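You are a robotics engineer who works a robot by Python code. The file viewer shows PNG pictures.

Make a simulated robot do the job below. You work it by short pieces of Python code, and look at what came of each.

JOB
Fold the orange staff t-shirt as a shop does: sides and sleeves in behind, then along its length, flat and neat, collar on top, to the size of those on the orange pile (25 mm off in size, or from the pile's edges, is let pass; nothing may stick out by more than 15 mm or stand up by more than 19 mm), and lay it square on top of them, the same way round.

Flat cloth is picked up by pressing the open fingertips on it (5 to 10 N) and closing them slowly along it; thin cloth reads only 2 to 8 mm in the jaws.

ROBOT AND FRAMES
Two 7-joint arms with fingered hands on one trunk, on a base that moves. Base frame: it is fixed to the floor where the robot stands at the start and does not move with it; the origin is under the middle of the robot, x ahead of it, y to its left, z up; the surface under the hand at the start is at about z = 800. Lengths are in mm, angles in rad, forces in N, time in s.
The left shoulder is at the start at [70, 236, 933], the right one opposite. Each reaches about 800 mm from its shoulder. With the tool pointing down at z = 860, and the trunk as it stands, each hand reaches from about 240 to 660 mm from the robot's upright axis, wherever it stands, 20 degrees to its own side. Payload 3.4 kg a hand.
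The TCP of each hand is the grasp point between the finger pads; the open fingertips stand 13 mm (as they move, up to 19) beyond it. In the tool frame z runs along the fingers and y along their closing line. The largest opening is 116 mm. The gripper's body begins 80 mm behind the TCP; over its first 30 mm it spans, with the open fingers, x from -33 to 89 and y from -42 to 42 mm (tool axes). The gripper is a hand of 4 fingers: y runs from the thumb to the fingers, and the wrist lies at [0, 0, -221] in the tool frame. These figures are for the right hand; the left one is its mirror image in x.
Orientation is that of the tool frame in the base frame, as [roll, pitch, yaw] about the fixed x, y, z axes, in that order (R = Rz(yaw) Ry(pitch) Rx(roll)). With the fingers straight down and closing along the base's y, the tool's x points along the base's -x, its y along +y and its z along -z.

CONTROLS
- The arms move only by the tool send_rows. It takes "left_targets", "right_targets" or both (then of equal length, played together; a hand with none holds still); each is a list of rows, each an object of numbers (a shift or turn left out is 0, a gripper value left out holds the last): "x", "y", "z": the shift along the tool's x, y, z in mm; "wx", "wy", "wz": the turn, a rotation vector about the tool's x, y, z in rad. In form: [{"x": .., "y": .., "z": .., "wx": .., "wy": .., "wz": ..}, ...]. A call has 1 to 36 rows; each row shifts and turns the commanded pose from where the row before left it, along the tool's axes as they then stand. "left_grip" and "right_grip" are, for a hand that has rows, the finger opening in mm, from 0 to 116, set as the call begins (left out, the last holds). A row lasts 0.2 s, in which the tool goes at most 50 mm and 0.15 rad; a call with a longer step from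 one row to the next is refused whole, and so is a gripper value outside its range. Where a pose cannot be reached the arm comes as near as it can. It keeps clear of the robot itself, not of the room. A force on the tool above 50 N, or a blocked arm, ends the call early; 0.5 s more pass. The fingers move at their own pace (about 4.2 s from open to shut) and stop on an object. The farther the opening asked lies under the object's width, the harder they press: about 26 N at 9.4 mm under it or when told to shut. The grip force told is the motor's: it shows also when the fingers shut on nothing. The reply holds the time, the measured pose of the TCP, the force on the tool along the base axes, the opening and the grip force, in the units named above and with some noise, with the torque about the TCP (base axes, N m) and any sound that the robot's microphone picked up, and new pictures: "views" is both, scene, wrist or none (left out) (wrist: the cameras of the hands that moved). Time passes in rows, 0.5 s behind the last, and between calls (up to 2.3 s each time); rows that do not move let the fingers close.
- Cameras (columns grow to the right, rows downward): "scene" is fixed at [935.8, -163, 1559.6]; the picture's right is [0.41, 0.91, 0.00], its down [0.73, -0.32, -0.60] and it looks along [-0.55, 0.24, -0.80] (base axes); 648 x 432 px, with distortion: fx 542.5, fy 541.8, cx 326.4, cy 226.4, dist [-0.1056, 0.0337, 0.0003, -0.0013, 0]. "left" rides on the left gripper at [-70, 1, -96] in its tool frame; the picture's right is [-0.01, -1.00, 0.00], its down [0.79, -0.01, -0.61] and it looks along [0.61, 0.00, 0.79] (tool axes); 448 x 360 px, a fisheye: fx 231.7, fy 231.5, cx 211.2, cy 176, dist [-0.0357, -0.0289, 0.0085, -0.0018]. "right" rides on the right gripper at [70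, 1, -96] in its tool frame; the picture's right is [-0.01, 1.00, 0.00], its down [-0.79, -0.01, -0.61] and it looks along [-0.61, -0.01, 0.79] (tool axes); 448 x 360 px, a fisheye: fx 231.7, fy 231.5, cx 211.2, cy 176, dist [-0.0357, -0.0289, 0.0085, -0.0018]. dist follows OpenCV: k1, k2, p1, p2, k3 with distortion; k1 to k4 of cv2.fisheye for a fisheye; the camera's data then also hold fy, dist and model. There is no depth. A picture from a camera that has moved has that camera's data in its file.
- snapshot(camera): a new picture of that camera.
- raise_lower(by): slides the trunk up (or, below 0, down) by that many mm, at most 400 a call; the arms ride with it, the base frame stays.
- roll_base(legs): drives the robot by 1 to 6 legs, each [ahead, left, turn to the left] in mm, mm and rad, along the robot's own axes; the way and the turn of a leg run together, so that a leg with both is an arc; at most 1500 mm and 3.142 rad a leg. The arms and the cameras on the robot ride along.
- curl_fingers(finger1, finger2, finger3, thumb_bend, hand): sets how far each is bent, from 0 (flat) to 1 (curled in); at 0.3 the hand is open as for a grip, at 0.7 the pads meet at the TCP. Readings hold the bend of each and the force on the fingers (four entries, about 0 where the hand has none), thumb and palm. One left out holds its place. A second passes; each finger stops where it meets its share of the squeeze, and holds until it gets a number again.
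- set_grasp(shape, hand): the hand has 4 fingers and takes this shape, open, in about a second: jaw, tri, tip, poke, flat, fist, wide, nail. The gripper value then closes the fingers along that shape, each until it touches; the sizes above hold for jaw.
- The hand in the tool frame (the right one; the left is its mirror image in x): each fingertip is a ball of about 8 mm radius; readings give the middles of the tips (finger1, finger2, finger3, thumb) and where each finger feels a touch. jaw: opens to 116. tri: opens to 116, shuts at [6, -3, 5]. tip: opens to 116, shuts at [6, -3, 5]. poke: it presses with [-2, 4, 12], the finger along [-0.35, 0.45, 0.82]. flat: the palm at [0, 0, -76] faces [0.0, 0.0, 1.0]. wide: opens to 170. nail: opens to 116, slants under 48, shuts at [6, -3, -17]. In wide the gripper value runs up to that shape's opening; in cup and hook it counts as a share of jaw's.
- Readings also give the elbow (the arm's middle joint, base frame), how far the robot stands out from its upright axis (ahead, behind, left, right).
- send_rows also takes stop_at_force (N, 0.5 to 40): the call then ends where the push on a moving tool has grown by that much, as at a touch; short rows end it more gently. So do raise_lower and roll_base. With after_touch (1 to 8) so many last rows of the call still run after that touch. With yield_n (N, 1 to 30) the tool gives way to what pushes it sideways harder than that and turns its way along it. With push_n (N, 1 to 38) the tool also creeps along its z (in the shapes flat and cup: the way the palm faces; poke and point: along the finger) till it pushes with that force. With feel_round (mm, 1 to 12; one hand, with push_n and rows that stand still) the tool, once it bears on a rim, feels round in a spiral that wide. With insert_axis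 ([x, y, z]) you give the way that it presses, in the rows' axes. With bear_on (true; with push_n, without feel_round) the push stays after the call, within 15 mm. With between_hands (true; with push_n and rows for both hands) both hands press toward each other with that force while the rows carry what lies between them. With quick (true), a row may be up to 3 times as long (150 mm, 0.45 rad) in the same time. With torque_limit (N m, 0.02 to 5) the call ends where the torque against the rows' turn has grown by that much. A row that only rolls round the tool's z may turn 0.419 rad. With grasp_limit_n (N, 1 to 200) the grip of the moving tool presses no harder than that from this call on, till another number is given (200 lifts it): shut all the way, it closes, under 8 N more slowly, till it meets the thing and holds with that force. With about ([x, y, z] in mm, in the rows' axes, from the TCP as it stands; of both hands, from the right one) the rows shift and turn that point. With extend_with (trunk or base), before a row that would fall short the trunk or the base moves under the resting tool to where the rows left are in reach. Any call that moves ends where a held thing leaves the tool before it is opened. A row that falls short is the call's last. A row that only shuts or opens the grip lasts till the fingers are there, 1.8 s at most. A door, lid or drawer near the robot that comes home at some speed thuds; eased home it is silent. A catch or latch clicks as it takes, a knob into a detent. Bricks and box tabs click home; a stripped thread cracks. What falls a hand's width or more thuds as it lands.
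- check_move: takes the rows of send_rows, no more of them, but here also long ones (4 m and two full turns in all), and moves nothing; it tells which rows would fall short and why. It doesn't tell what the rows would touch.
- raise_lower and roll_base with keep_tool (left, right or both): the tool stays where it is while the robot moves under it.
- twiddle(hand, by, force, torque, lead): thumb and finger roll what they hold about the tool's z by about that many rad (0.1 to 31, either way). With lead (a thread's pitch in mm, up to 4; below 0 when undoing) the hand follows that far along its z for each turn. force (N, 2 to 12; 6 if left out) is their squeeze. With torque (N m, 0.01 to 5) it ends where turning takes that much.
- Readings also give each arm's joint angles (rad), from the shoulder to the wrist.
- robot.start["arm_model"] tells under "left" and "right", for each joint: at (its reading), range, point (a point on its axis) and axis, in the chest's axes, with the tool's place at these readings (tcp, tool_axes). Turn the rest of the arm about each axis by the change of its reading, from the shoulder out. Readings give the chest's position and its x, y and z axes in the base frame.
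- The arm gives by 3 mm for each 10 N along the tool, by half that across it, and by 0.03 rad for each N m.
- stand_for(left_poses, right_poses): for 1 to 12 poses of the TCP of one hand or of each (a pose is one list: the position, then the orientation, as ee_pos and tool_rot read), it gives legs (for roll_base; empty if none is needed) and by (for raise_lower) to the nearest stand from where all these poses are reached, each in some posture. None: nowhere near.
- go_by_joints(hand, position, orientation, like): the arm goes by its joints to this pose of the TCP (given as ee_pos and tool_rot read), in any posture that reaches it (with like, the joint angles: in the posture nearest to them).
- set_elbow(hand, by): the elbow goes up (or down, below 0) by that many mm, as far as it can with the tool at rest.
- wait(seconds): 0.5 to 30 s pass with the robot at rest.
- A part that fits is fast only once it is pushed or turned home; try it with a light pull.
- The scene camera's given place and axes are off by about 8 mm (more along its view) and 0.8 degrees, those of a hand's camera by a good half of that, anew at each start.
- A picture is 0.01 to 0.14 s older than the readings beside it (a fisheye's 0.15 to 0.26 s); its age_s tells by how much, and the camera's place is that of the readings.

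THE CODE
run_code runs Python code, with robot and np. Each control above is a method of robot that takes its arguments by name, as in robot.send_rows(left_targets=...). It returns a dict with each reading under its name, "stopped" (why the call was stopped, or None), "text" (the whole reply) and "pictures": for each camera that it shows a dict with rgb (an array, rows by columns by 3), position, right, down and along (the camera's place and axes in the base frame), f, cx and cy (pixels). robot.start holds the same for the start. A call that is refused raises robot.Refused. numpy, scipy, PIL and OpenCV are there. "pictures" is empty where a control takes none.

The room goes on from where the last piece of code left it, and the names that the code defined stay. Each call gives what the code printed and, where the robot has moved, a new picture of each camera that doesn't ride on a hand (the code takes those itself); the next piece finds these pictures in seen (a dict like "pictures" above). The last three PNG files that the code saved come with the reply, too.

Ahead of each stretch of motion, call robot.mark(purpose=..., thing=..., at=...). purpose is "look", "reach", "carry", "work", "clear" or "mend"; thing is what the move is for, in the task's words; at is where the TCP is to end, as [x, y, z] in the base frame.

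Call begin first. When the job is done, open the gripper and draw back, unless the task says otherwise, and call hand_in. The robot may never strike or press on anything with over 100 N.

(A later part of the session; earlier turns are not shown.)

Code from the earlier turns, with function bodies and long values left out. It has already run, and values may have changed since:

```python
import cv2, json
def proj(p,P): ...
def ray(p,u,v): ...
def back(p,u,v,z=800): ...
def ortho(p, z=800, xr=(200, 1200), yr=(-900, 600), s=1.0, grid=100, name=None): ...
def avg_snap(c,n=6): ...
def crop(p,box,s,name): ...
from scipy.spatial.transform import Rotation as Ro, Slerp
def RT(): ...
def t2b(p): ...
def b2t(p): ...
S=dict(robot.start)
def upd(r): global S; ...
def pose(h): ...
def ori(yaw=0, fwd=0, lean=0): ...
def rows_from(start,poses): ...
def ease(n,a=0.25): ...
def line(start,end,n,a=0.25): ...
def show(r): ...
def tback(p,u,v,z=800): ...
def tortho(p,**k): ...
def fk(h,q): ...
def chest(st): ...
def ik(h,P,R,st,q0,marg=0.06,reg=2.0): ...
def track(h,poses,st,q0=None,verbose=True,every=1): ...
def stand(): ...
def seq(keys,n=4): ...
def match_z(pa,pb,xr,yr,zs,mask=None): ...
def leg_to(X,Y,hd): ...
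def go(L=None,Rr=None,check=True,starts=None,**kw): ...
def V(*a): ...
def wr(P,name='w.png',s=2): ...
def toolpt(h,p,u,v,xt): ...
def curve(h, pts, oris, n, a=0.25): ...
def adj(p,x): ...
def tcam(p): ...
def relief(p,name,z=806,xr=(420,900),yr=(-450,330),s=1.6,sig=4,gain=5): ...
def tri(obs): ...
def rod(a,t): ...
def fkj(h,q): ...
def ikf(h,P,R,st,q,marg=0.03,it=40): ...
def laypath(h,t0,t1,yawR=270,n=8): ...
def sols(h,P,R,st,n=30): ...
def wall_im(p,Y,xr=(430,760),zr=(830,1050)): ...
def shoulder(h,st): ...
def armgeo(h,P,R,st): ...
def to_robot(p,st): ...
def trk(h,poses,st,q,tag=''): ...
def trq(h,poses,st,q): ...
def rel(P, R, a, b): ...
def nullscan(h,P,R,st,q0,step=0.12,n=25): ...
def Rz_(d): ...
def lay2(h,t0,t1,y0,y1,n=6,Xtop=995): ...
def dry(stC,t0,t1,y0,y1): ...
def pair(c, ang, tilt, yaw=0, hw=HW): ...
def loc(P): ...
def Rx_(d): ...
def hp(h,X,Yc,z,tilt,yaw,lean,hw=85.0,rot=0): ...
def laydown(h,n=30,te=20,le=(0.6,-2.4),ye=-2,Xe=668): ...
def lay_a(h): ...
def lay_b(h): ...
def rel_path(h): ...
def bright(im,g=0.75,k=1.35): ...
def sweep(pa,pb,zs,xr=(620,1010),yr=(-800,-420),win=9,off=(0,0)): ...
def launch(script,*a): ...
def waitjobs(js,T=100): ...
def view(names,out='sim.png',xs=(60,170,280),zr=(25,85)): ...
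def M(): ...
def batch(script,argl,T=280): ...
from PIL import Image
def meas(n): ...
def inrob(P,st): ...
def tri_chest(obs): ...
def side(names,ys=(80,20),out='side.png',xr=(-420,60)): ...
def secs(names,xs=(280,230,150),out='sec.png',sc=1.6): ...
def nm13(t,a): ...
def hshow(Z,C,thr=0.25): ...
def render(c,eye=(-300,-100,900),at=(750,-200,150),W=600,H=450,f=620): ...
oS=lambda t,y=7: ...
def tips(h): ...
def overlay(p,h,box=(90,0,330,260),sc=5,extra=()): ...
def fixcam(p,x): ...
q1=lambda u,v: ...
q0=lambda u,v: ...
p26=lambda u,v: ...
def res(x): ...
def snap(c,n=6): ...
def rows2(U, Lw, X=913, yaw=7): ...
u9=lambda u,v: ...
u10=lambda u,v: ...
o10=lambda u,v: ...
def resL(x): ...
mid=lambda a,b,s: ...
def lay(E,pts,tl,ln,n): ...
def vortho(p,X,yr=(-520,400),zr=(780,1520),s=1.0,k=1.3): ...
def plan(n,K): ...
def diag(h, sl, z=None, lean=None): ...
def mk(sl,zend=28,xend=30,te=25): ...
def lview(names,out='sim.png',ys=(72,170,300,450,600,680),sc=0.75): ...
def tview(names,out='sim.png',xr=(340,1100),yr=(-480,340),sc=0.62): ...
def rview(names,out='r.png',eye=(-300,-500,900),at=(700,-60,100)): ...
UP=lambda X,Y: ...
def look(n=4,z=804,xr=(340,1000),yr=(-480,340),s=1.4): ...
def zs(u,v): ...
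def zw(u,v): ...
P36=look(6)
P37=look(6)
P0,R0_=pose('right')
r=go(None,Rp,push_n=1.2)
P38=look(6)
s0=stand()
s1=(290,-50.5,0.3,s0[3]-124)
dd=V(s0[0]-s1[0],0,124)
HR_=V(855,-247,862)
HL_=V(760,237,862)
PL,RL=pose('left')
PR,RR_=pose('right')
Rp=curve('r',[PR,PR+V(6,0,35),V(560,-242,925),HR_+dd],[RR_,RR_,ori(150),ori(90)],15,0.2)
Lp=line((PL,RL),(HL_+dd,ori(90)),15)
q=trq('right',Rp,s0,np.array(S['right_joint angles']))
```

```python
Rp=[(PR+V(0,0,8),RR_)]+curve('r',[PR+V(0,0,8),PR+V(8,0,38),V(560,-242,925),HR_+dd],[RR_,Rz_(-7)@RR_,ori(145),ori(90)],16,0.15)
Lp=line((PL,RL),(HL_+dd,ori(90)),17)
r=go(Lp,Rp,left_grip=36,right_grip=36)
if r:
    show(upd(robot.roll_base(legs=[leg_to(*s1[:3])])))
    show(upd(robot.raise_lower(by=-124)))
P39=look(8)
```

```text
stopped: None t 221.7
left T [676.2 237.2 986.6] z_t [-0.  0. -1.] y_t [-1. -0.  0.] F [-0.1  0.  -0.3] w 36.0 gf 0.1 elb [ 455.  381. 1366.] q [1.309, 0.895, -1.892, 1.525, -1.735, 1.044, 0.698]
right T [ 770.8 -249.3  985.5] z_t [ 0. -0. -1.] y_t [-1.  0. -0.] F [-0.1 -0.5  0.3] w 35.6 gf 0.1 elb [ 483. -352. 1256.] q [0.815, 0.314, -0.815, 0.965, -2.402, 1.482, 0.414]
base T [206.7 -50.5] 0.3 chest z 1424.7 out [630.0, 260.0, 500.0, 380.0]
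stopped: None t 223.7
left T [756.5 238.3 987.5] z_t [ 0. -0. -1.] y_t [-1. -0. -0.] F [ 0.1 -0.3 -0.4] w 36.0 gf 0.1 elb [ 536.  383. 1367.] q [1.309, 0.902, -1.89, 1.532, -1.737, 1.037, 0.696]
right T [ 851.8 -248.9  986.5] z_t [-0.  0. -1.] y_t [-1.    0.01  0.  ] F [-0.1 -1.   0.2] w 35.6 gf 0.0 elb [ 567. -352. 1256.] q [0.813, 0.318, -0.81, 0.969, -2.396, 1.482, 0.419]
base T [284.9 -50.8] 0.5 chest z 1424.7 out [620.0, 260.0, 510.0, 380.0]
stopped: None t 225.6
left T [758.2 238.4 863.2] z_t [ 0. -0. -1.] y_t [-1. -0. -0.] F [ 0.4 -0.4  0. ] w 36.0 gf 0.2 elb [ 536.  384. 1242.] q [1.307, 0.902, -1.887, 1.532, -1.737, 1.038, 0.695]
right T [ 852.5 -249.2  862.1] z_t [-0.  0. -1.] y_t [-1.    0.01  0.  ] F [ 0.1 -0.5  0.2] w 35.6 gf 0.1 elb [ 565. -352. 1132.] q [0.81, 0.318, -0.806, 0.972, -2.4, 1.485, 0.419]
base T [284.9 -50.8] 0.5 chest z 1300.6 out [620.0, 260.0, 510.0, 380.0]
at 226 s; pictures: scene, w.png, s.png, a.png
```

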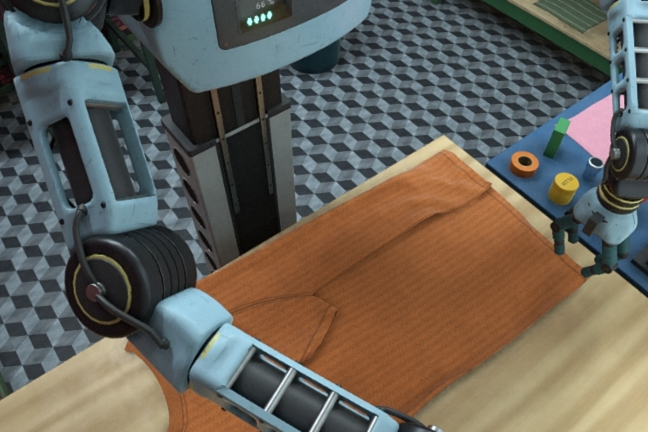

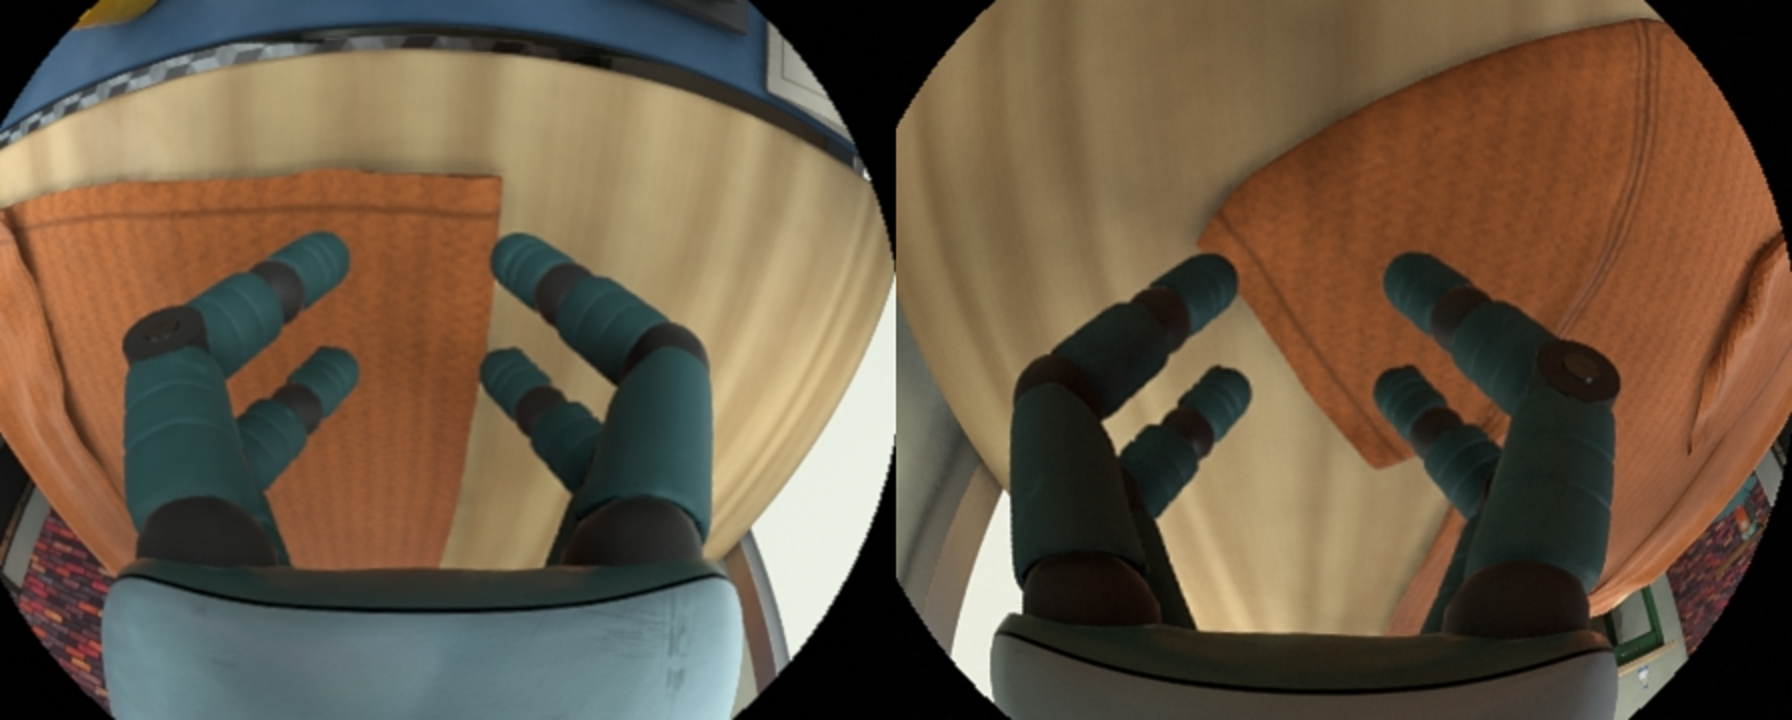

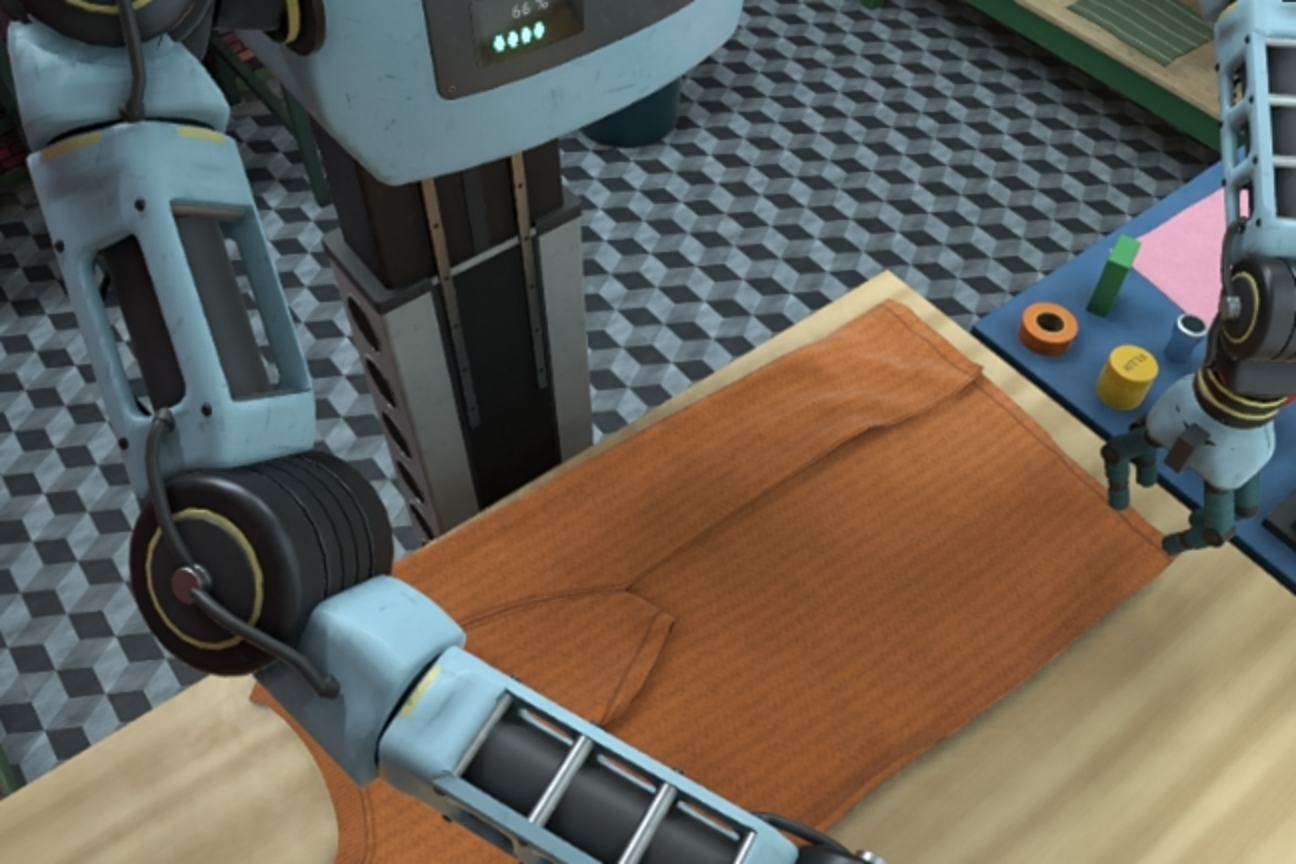

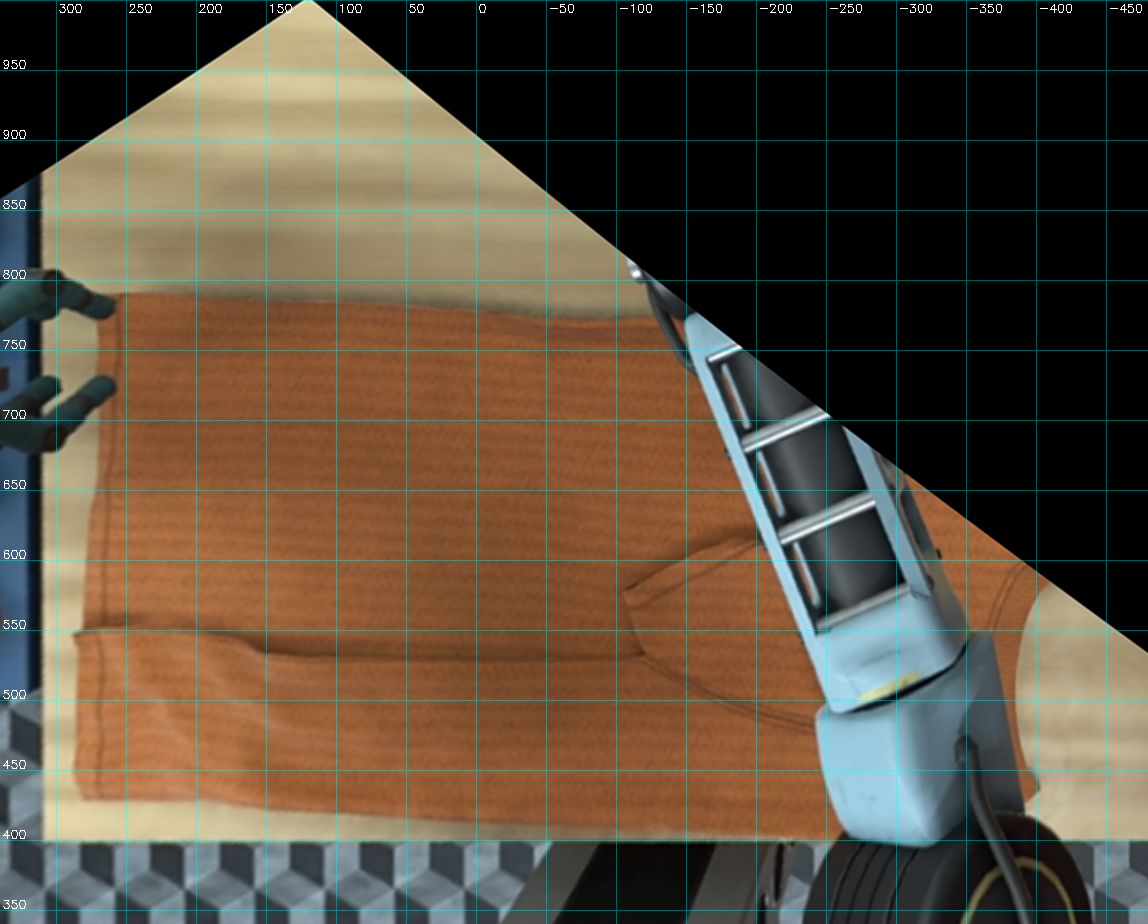

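```python
a=bright(tortho(P39['right'],z=804,xr=(680,940),yr=(-400,-100),s=3,grid=20).astype(float),0.8,1.35); b=bright(tortho(P39['left'],z=804,xr=(680,940),yr=(120,320),s=3,grid=20).astype(float),0.9,1.15)
Image.fromarray(np.hstack([b,a])).save('a.png'); print(tips('left').round(),tips('right').round())
```

```text
[[732. 257. 857.]
 [732. 220. 859.]
 [784. 219. 860.]
 [784. 258. 858.]] [[ 826. -268.  858.]
 [ 827. -231.  857.]
 [ 880. -230.  858.]
 [ 879. -267.  858.]]
at 226 s; pictures: a.png
```

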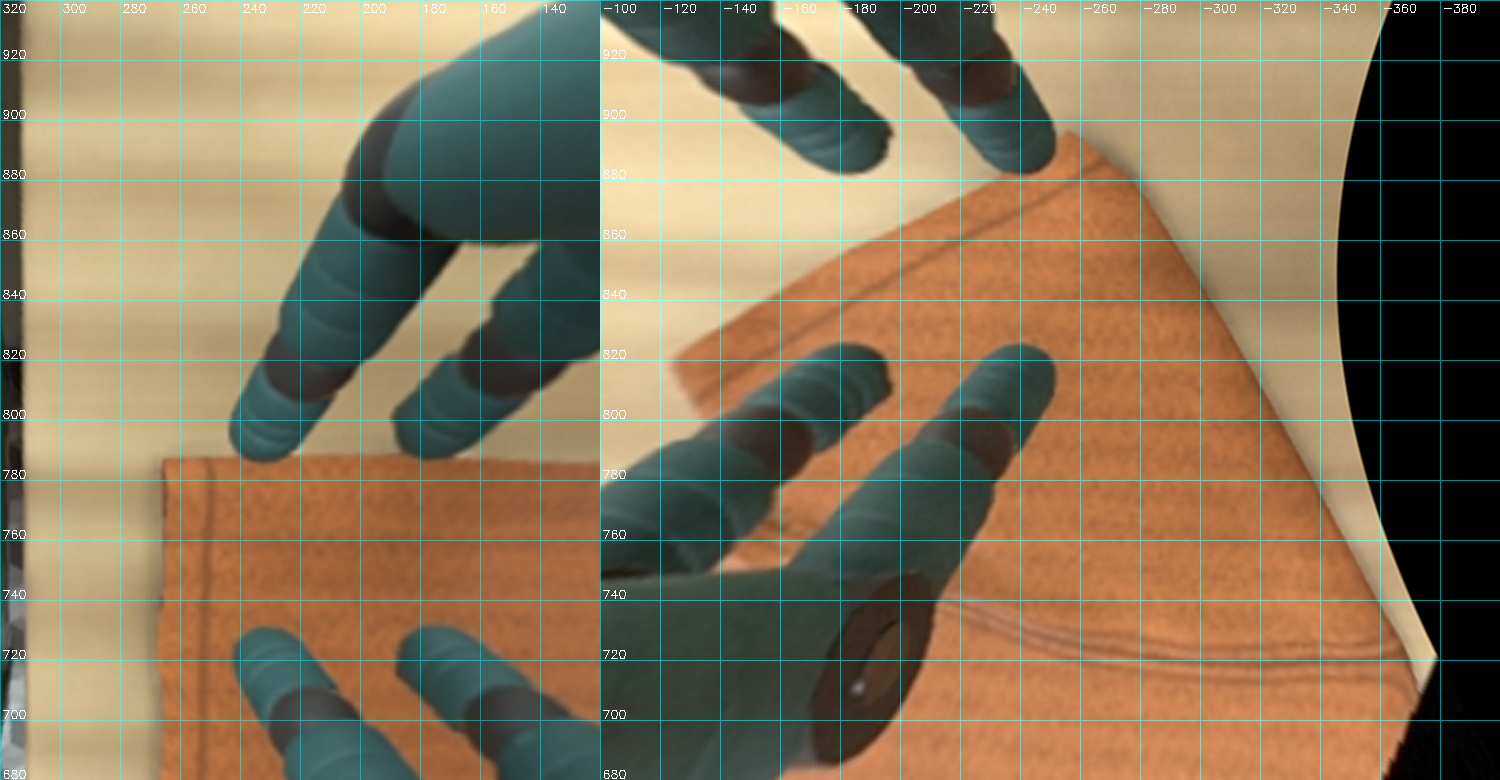

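```python
robot.mark(purpose='reach',thing='orange staff t-shirt',at=t2b([834,-251,816]).round().tolist())
Lp=line(pose('left'),(V(758,235,818),ori(90)),4,0); Lp+=[Lp[-1]]*6
Rp=line(pose('right'),(V(852,-251,818),ori(90)),4,0); Rp+=[Rp[-1]]*6
r=go(Lp[:4],Rp[:4])
Z=[dict(x=0)]*6
r=upd(robot.send_rows(left_targets=Z,right_targets=Z,push_n=7)); show(r)
if 4<S['left_ft_force'][2]<12 and 4<S['right_ft_force'][2]<12:
    Z=[dict(y=2.75)]*6+[dict(y=1.2)]+[dict(x=0)]*2
    r=upd(robot.send_rows(left_targets=Z,right_targets=Z,left_grip=0,right_grip=0,push_n=7)); show(r)
print(tips('left').round(),tips('right').round())
P40=look(6)
```

```text
stopped: None t 227.0
left T [757.6 234.5 817.7] z_t [ 0. -0. -1.] y_t [-1. -0. -0.] F [ 0.1 -0.2  0.4] w 36.0 gf 0.1 elb [ 545.  366. 1219.] q [1.211, 0.815, -1.895, 1.398, -1.749, 0.953, 0.677]
right T [ 852.6 -250.8  817.7] z_t [ 0. -0. -1.] y_t [-1. -0. -0.] F [-0.  -1.   0.2] w 35.6 gf 0.1 elb [ 569. -333. 1129.] q [0.813, 0.248, -0.838, 0.773, -2.412, 1.342, 0.353]
base T [284.9 -50.8] 0.5 chest z 1300.9 out [620.0, 260.0, 490.0, 360.0]
stopped: None t 228.9
left T [757.1 234.6 816.1] z_t [-0. -0. -1.] y_t [-1. -0.  0.] F [1.1 0.  7.8] w 36.0 gf 0.1 elb [ 546.  364. 1218.] q [1.204, 0.806, -1.894, 1.382, -1.744, 0.953, 0.668]
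right T [ 852.4 -250.9  816.1] z_t [ 0.01  0.   -1.  ] y_t [-1.   -0.   -0.01] F [ 0.5 -1.5  8.1] w 35.0 gf 0.0 elb [ 570. -331. 1130.] q [0.819, 0.239, -0.838, 0.752, -2.41, 1.328, 0.344]
base T [284.9 -50.8] 0.5 chest z 1300.9 out [620.0, 260.0, 490.0, 350.0]
stopped: None t 231.3
left T [740.1 234.5 816.8] z_t [ 0. -0. -1.] y_t [-1. -0. -0.] F [ 0.9 -0.3  6. ] w 0.0 gf 26.0 elb [ 537.  374. 1221.] q [1.206, 0.855, -1.906, 1.471, -1.789, 0.944, 0.723]
right T [ 834.6 -250.9  816.4] z_t [ 0.  0. -1.] y_t [-1. -0. -0.] F [-0.4 -0.7  6.6] w 0.0 gf 26.0 elb [ 555. -349. 1118.] q [0.749, 0.309, -0.841, 0.918, -2.409, 1.372, 0.403]
base T [284.9 -50.8] 0.5 chest z 1300.8 out [600.0, 260.0, 500.0, 370.0]
[[729. 254. 811.]
 [732. 215. 812.]
 [749. 216. 811.]
 [744. 254. 812.]] [[ 825. -270.  811.]
 [ 831. -232.  812.]
 [ 847. -232.  813.]
 [ 840. -268.  812.]]
at 232 s; pictures: scene, w.png, s.png, a.png
```

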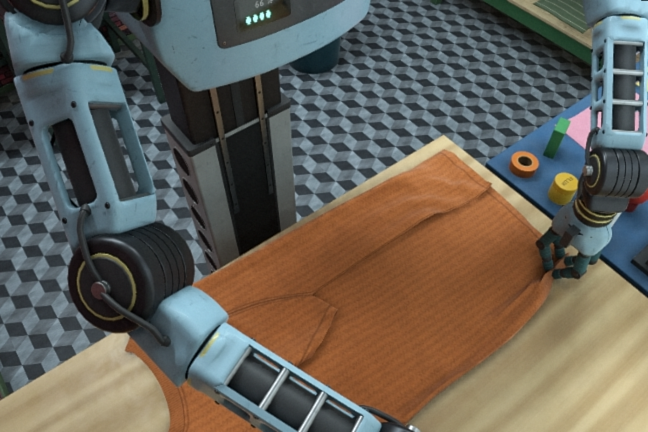

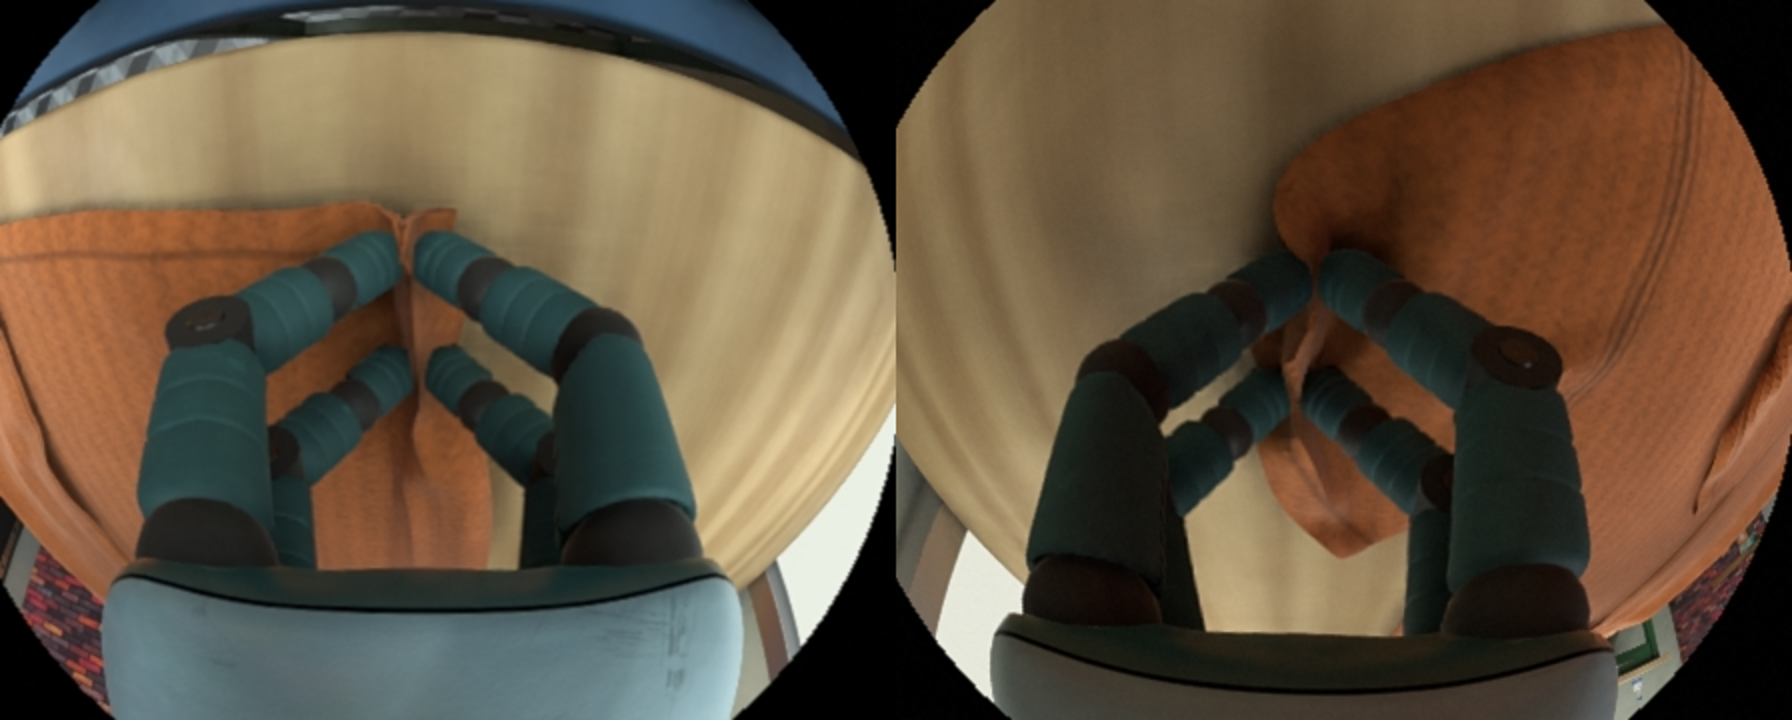

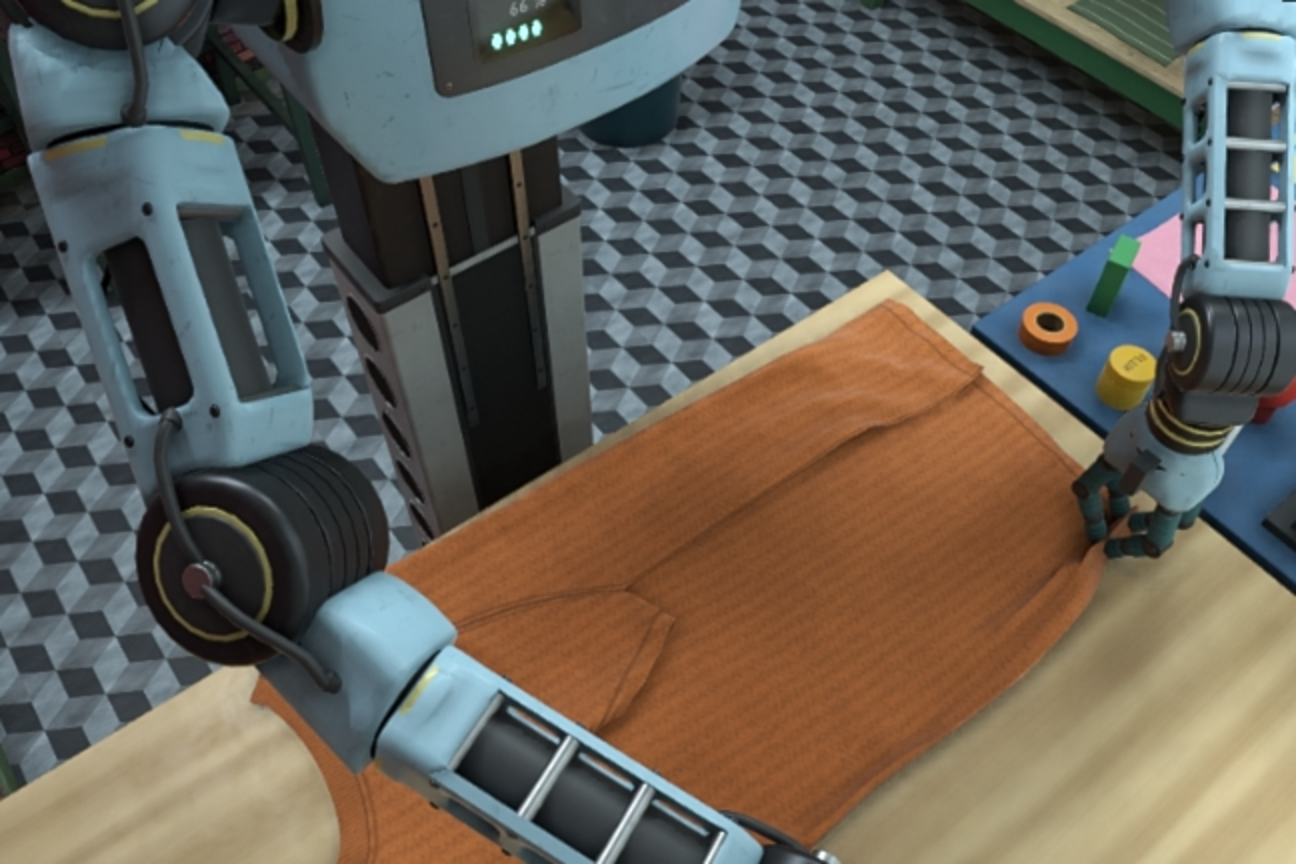

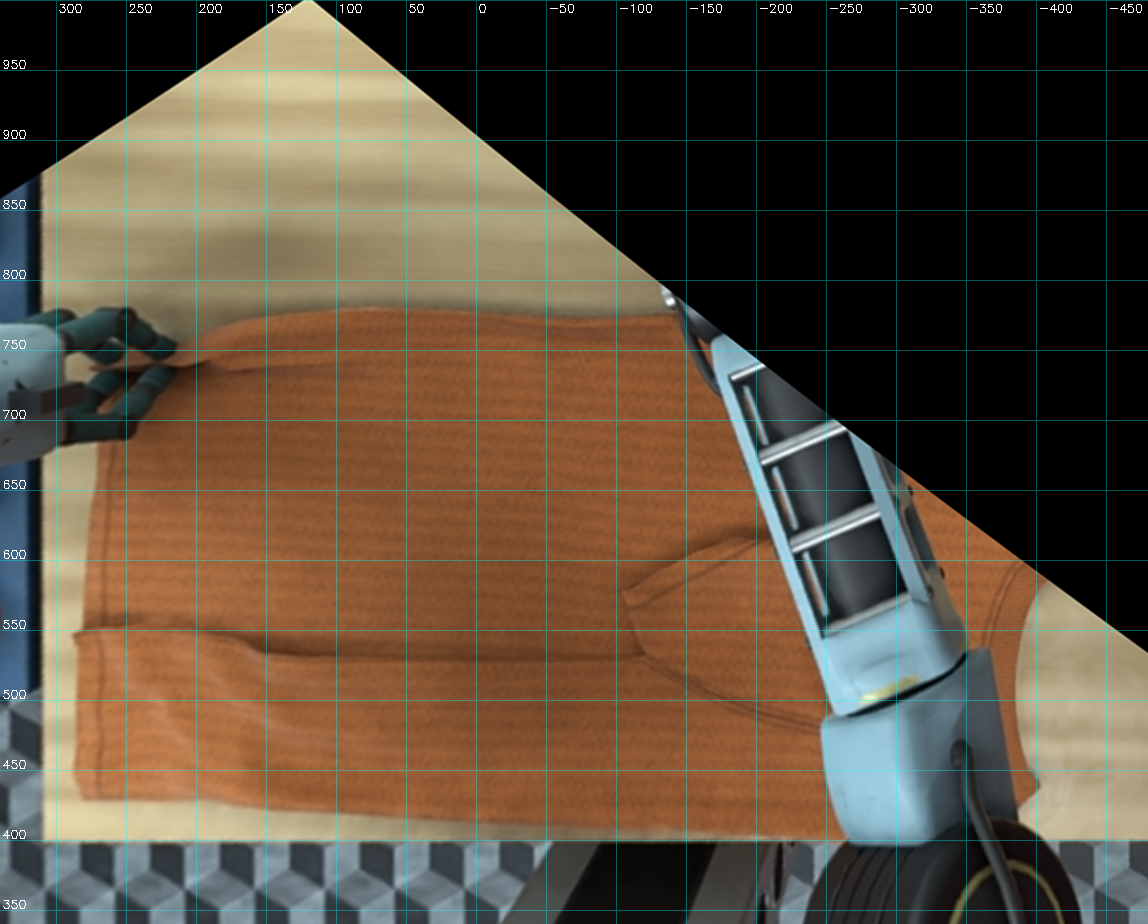

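```python
robot.mark(purpose='work',thing='orange staff t-shirt',at=t2b([526,-239,829]).round().tolist())
PL,RL=pose('left'); PR,RR_=pose('right')
def par(pts,oris,n,a=0.2,d=None):
    from scipy.interpolate import PchipInterpolator
    pts=np.array(pts,float); d=np.linspace(0,1,len(pts)) if d is None else np.array(d,float); f=PchipInterpolator(d,pts); sl=Slerp(d,Ro.from_matrix(oris))
    return [(f(min(s,1)),sl(min(s,1)).as_matrix()) for s in ease(n,a)]
d=[0,0.15,0.37,0.6,0.8,1]
Rp=par([PR,V(800,-250,856),V(735,-247,910),V(650,-244,922),V(580,-241,884),V(526,-239,830)],[RR_,ori(89),ori(88),ori(87),ori(86),ori(85.5)],20,0.15,d)
Lp=par([PL,V(730,235,833),V(710,236,851),V(686,237,855),V(666,237,845),V(650,238,827)],[RL,ori(89),ori(88),ori(87),ori(86),ori(85.5)],20,0.15,d)
print([int(np.linalg.norm(a[0]-b[0])) for a,b in zip(Lp,Rp)])
r=go(Lp,Rp)
P41=look(6)
```

```text
[494, 493, 492, 490, 489, 488, 487, 487, 486, 486, 486, 487, 486, 486, 487, 488, 489, 491, 492, 492]
stopped: None t 237.4
left T [649.6 238.4 824.6] z_t [-0.01  0.01 -1.  ] y_t [-1.    0.07  0.01] F [ 0.1 -0.6  1.5] w 0.0 gf 25.8 elb [ 489.  415. 1235.] q [1.189, 1.089, -1.967, 1.859, -2.023, 0.951, 0.871]
right T [ 525.2 -239.1  827.9] z_t [-0.  0. -1.] y_t [-1.    0.08  0.  ] F [ 0.3 -0.4  0.4] w 0.0 gf 25.7 elb [ 368. -493. 1117.] q [-0.058, 0.923, -0.887, 2.239, -2.658, 1.429, 1.141]
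base T [284.9 -50.8] 0.5 chest z 1300.7 out [420.0, 260.0, 540.0, 510.0]
at 238 s; pictures: scene, w.png, s.png, a.png
```

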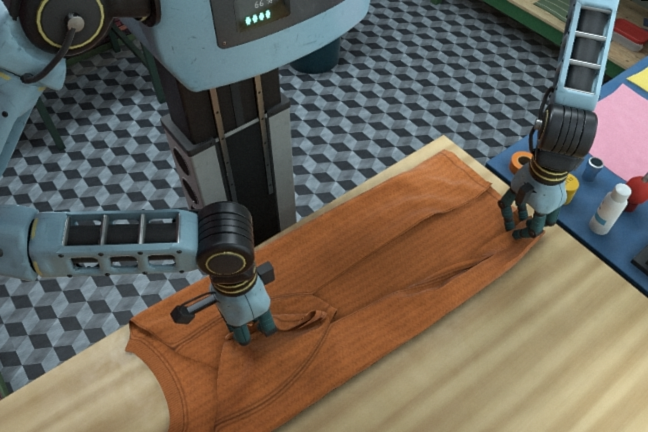

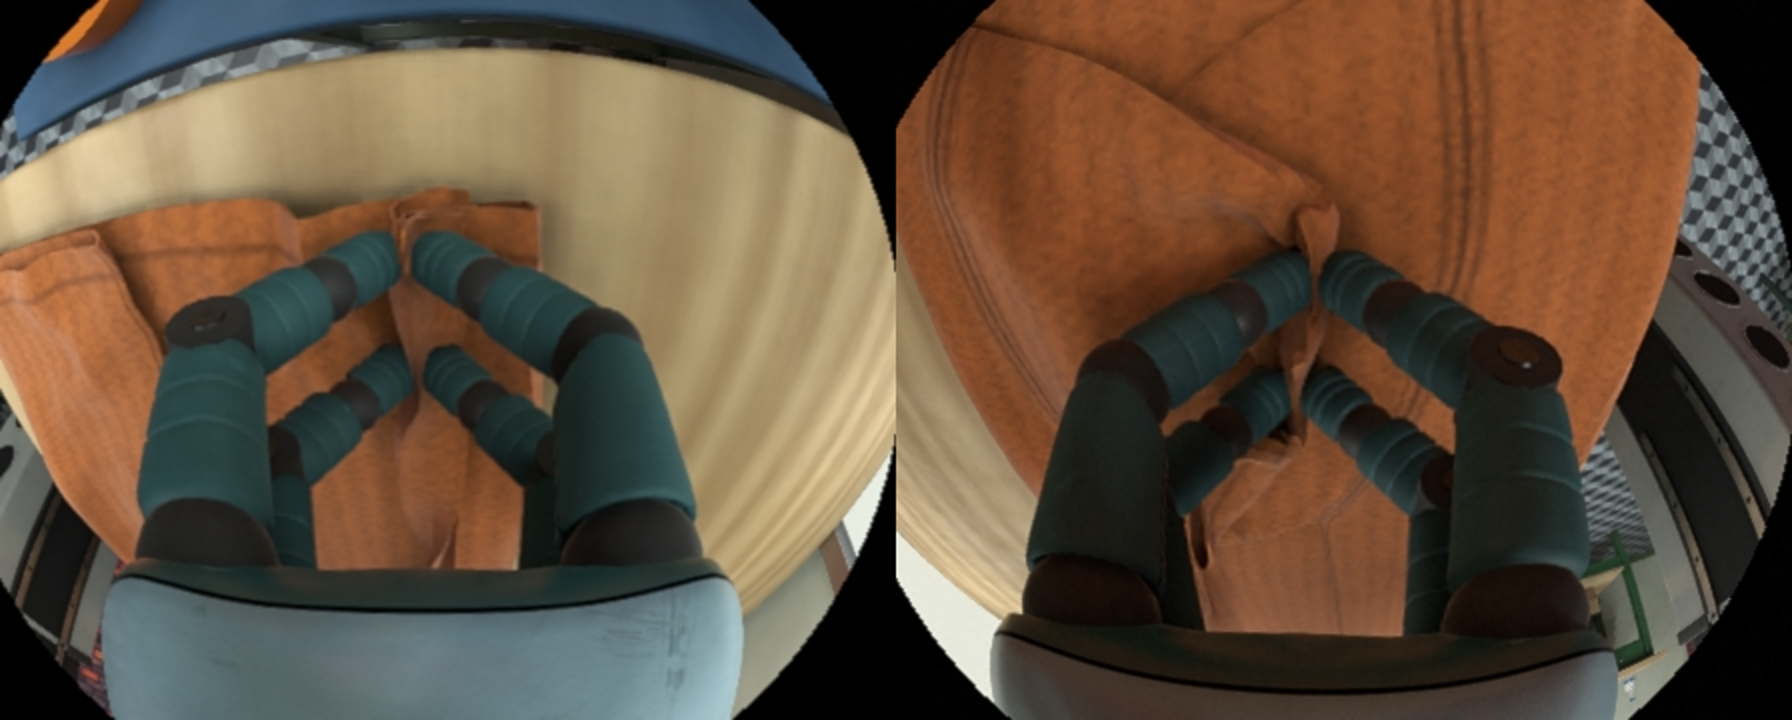

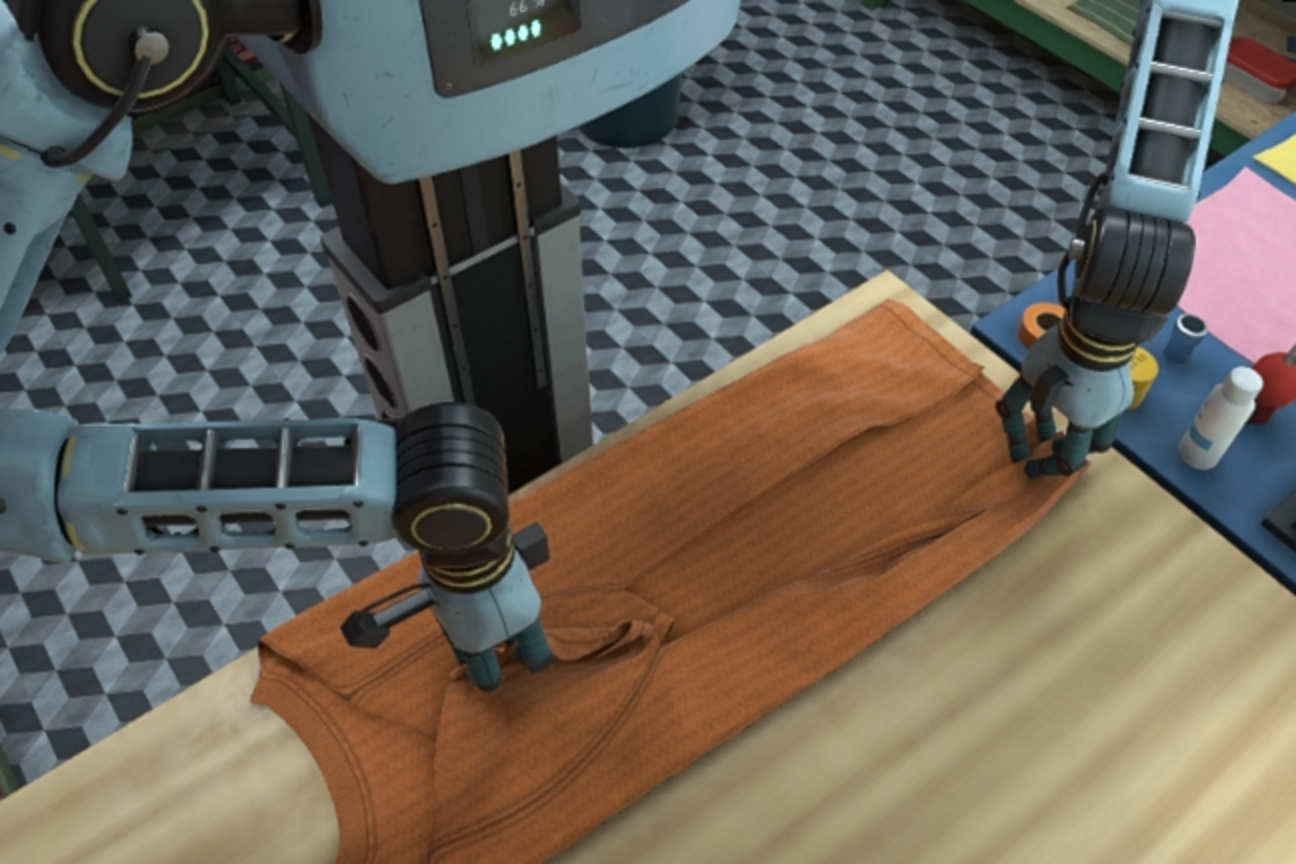

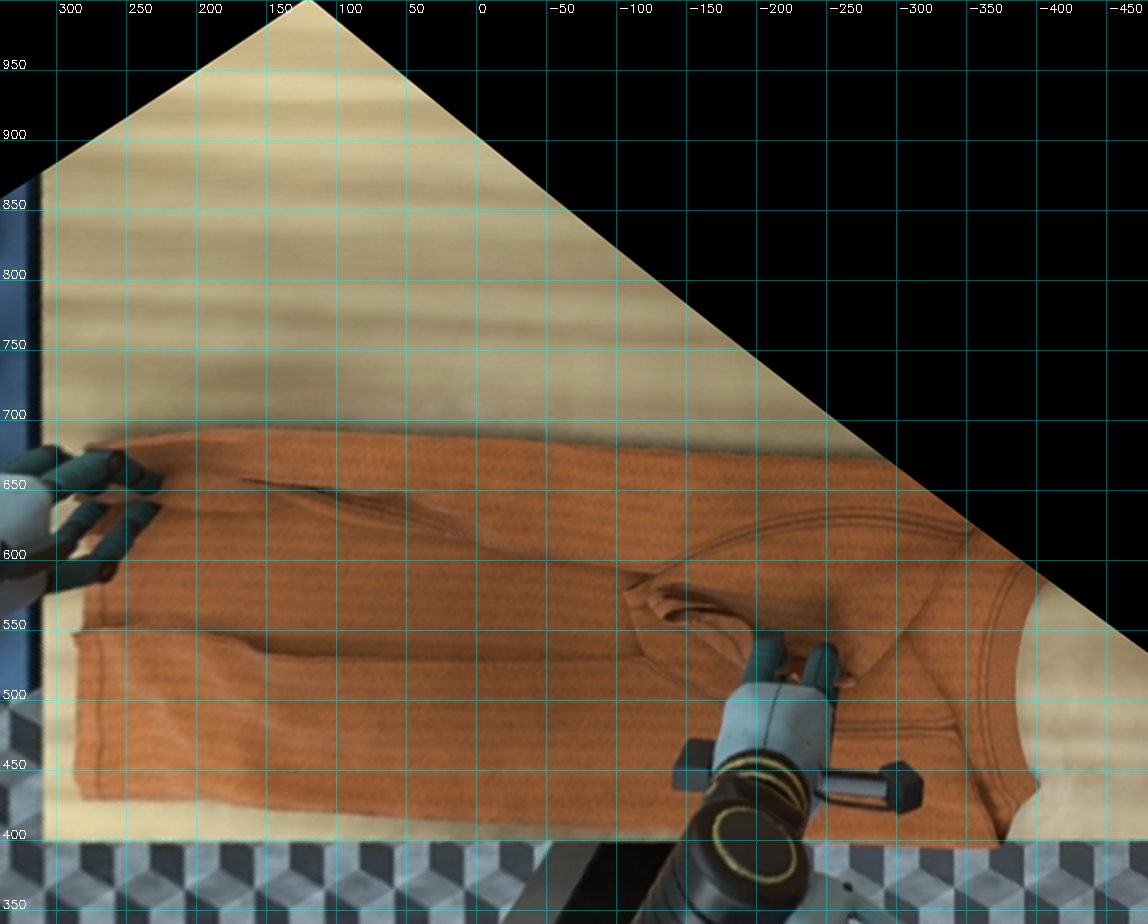

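```python
p=snap('scene',16); p['rgb']=p['rgb'].astype(np.uint8)
A=cv2.resize(bright(p['rgb'].astype(float),0.9,1.2)[270:390,190:370],None,fx=6,fy=6,interpolation=cv2.INTER_CUBIC); B=cv2.resize(bright(p['rgb'].astype(float),0.9,1.2)[200:320,380:560],None,fx=6,fy=6,interpolation=cv2.INTER_CUBIC)
Image.fromarray(np.vstack([A,B])).save('a.png')
q=snap('right',10); Image.fromarray(bright(q['rgb'].astype(float),0.75,1.5)[50:320,100:290]).resize((855,1215),Image.BICUBIC).save('b.png')
q=snap('left',10); Image.fromarray(bright(q['rgb'].astype(float),0.9,1.15)[60:290,40:300]).resize((1170,1035),Image.BICUBIC).save('c.png')
print(tips('left').round(),tips('right').round())
```

```text
[[640. 258. 819.]
 [641. 220. 820.]
 [657. 219. 819.]
 [655. 258. 820.]] [[ 514. -258.  822.]
 [ 523. -220.  824.]
 [ 539. -221.  824.]
 [ 530. -257.  823.]]
at 239 s; pictures: a.png, b.png, c.png
```

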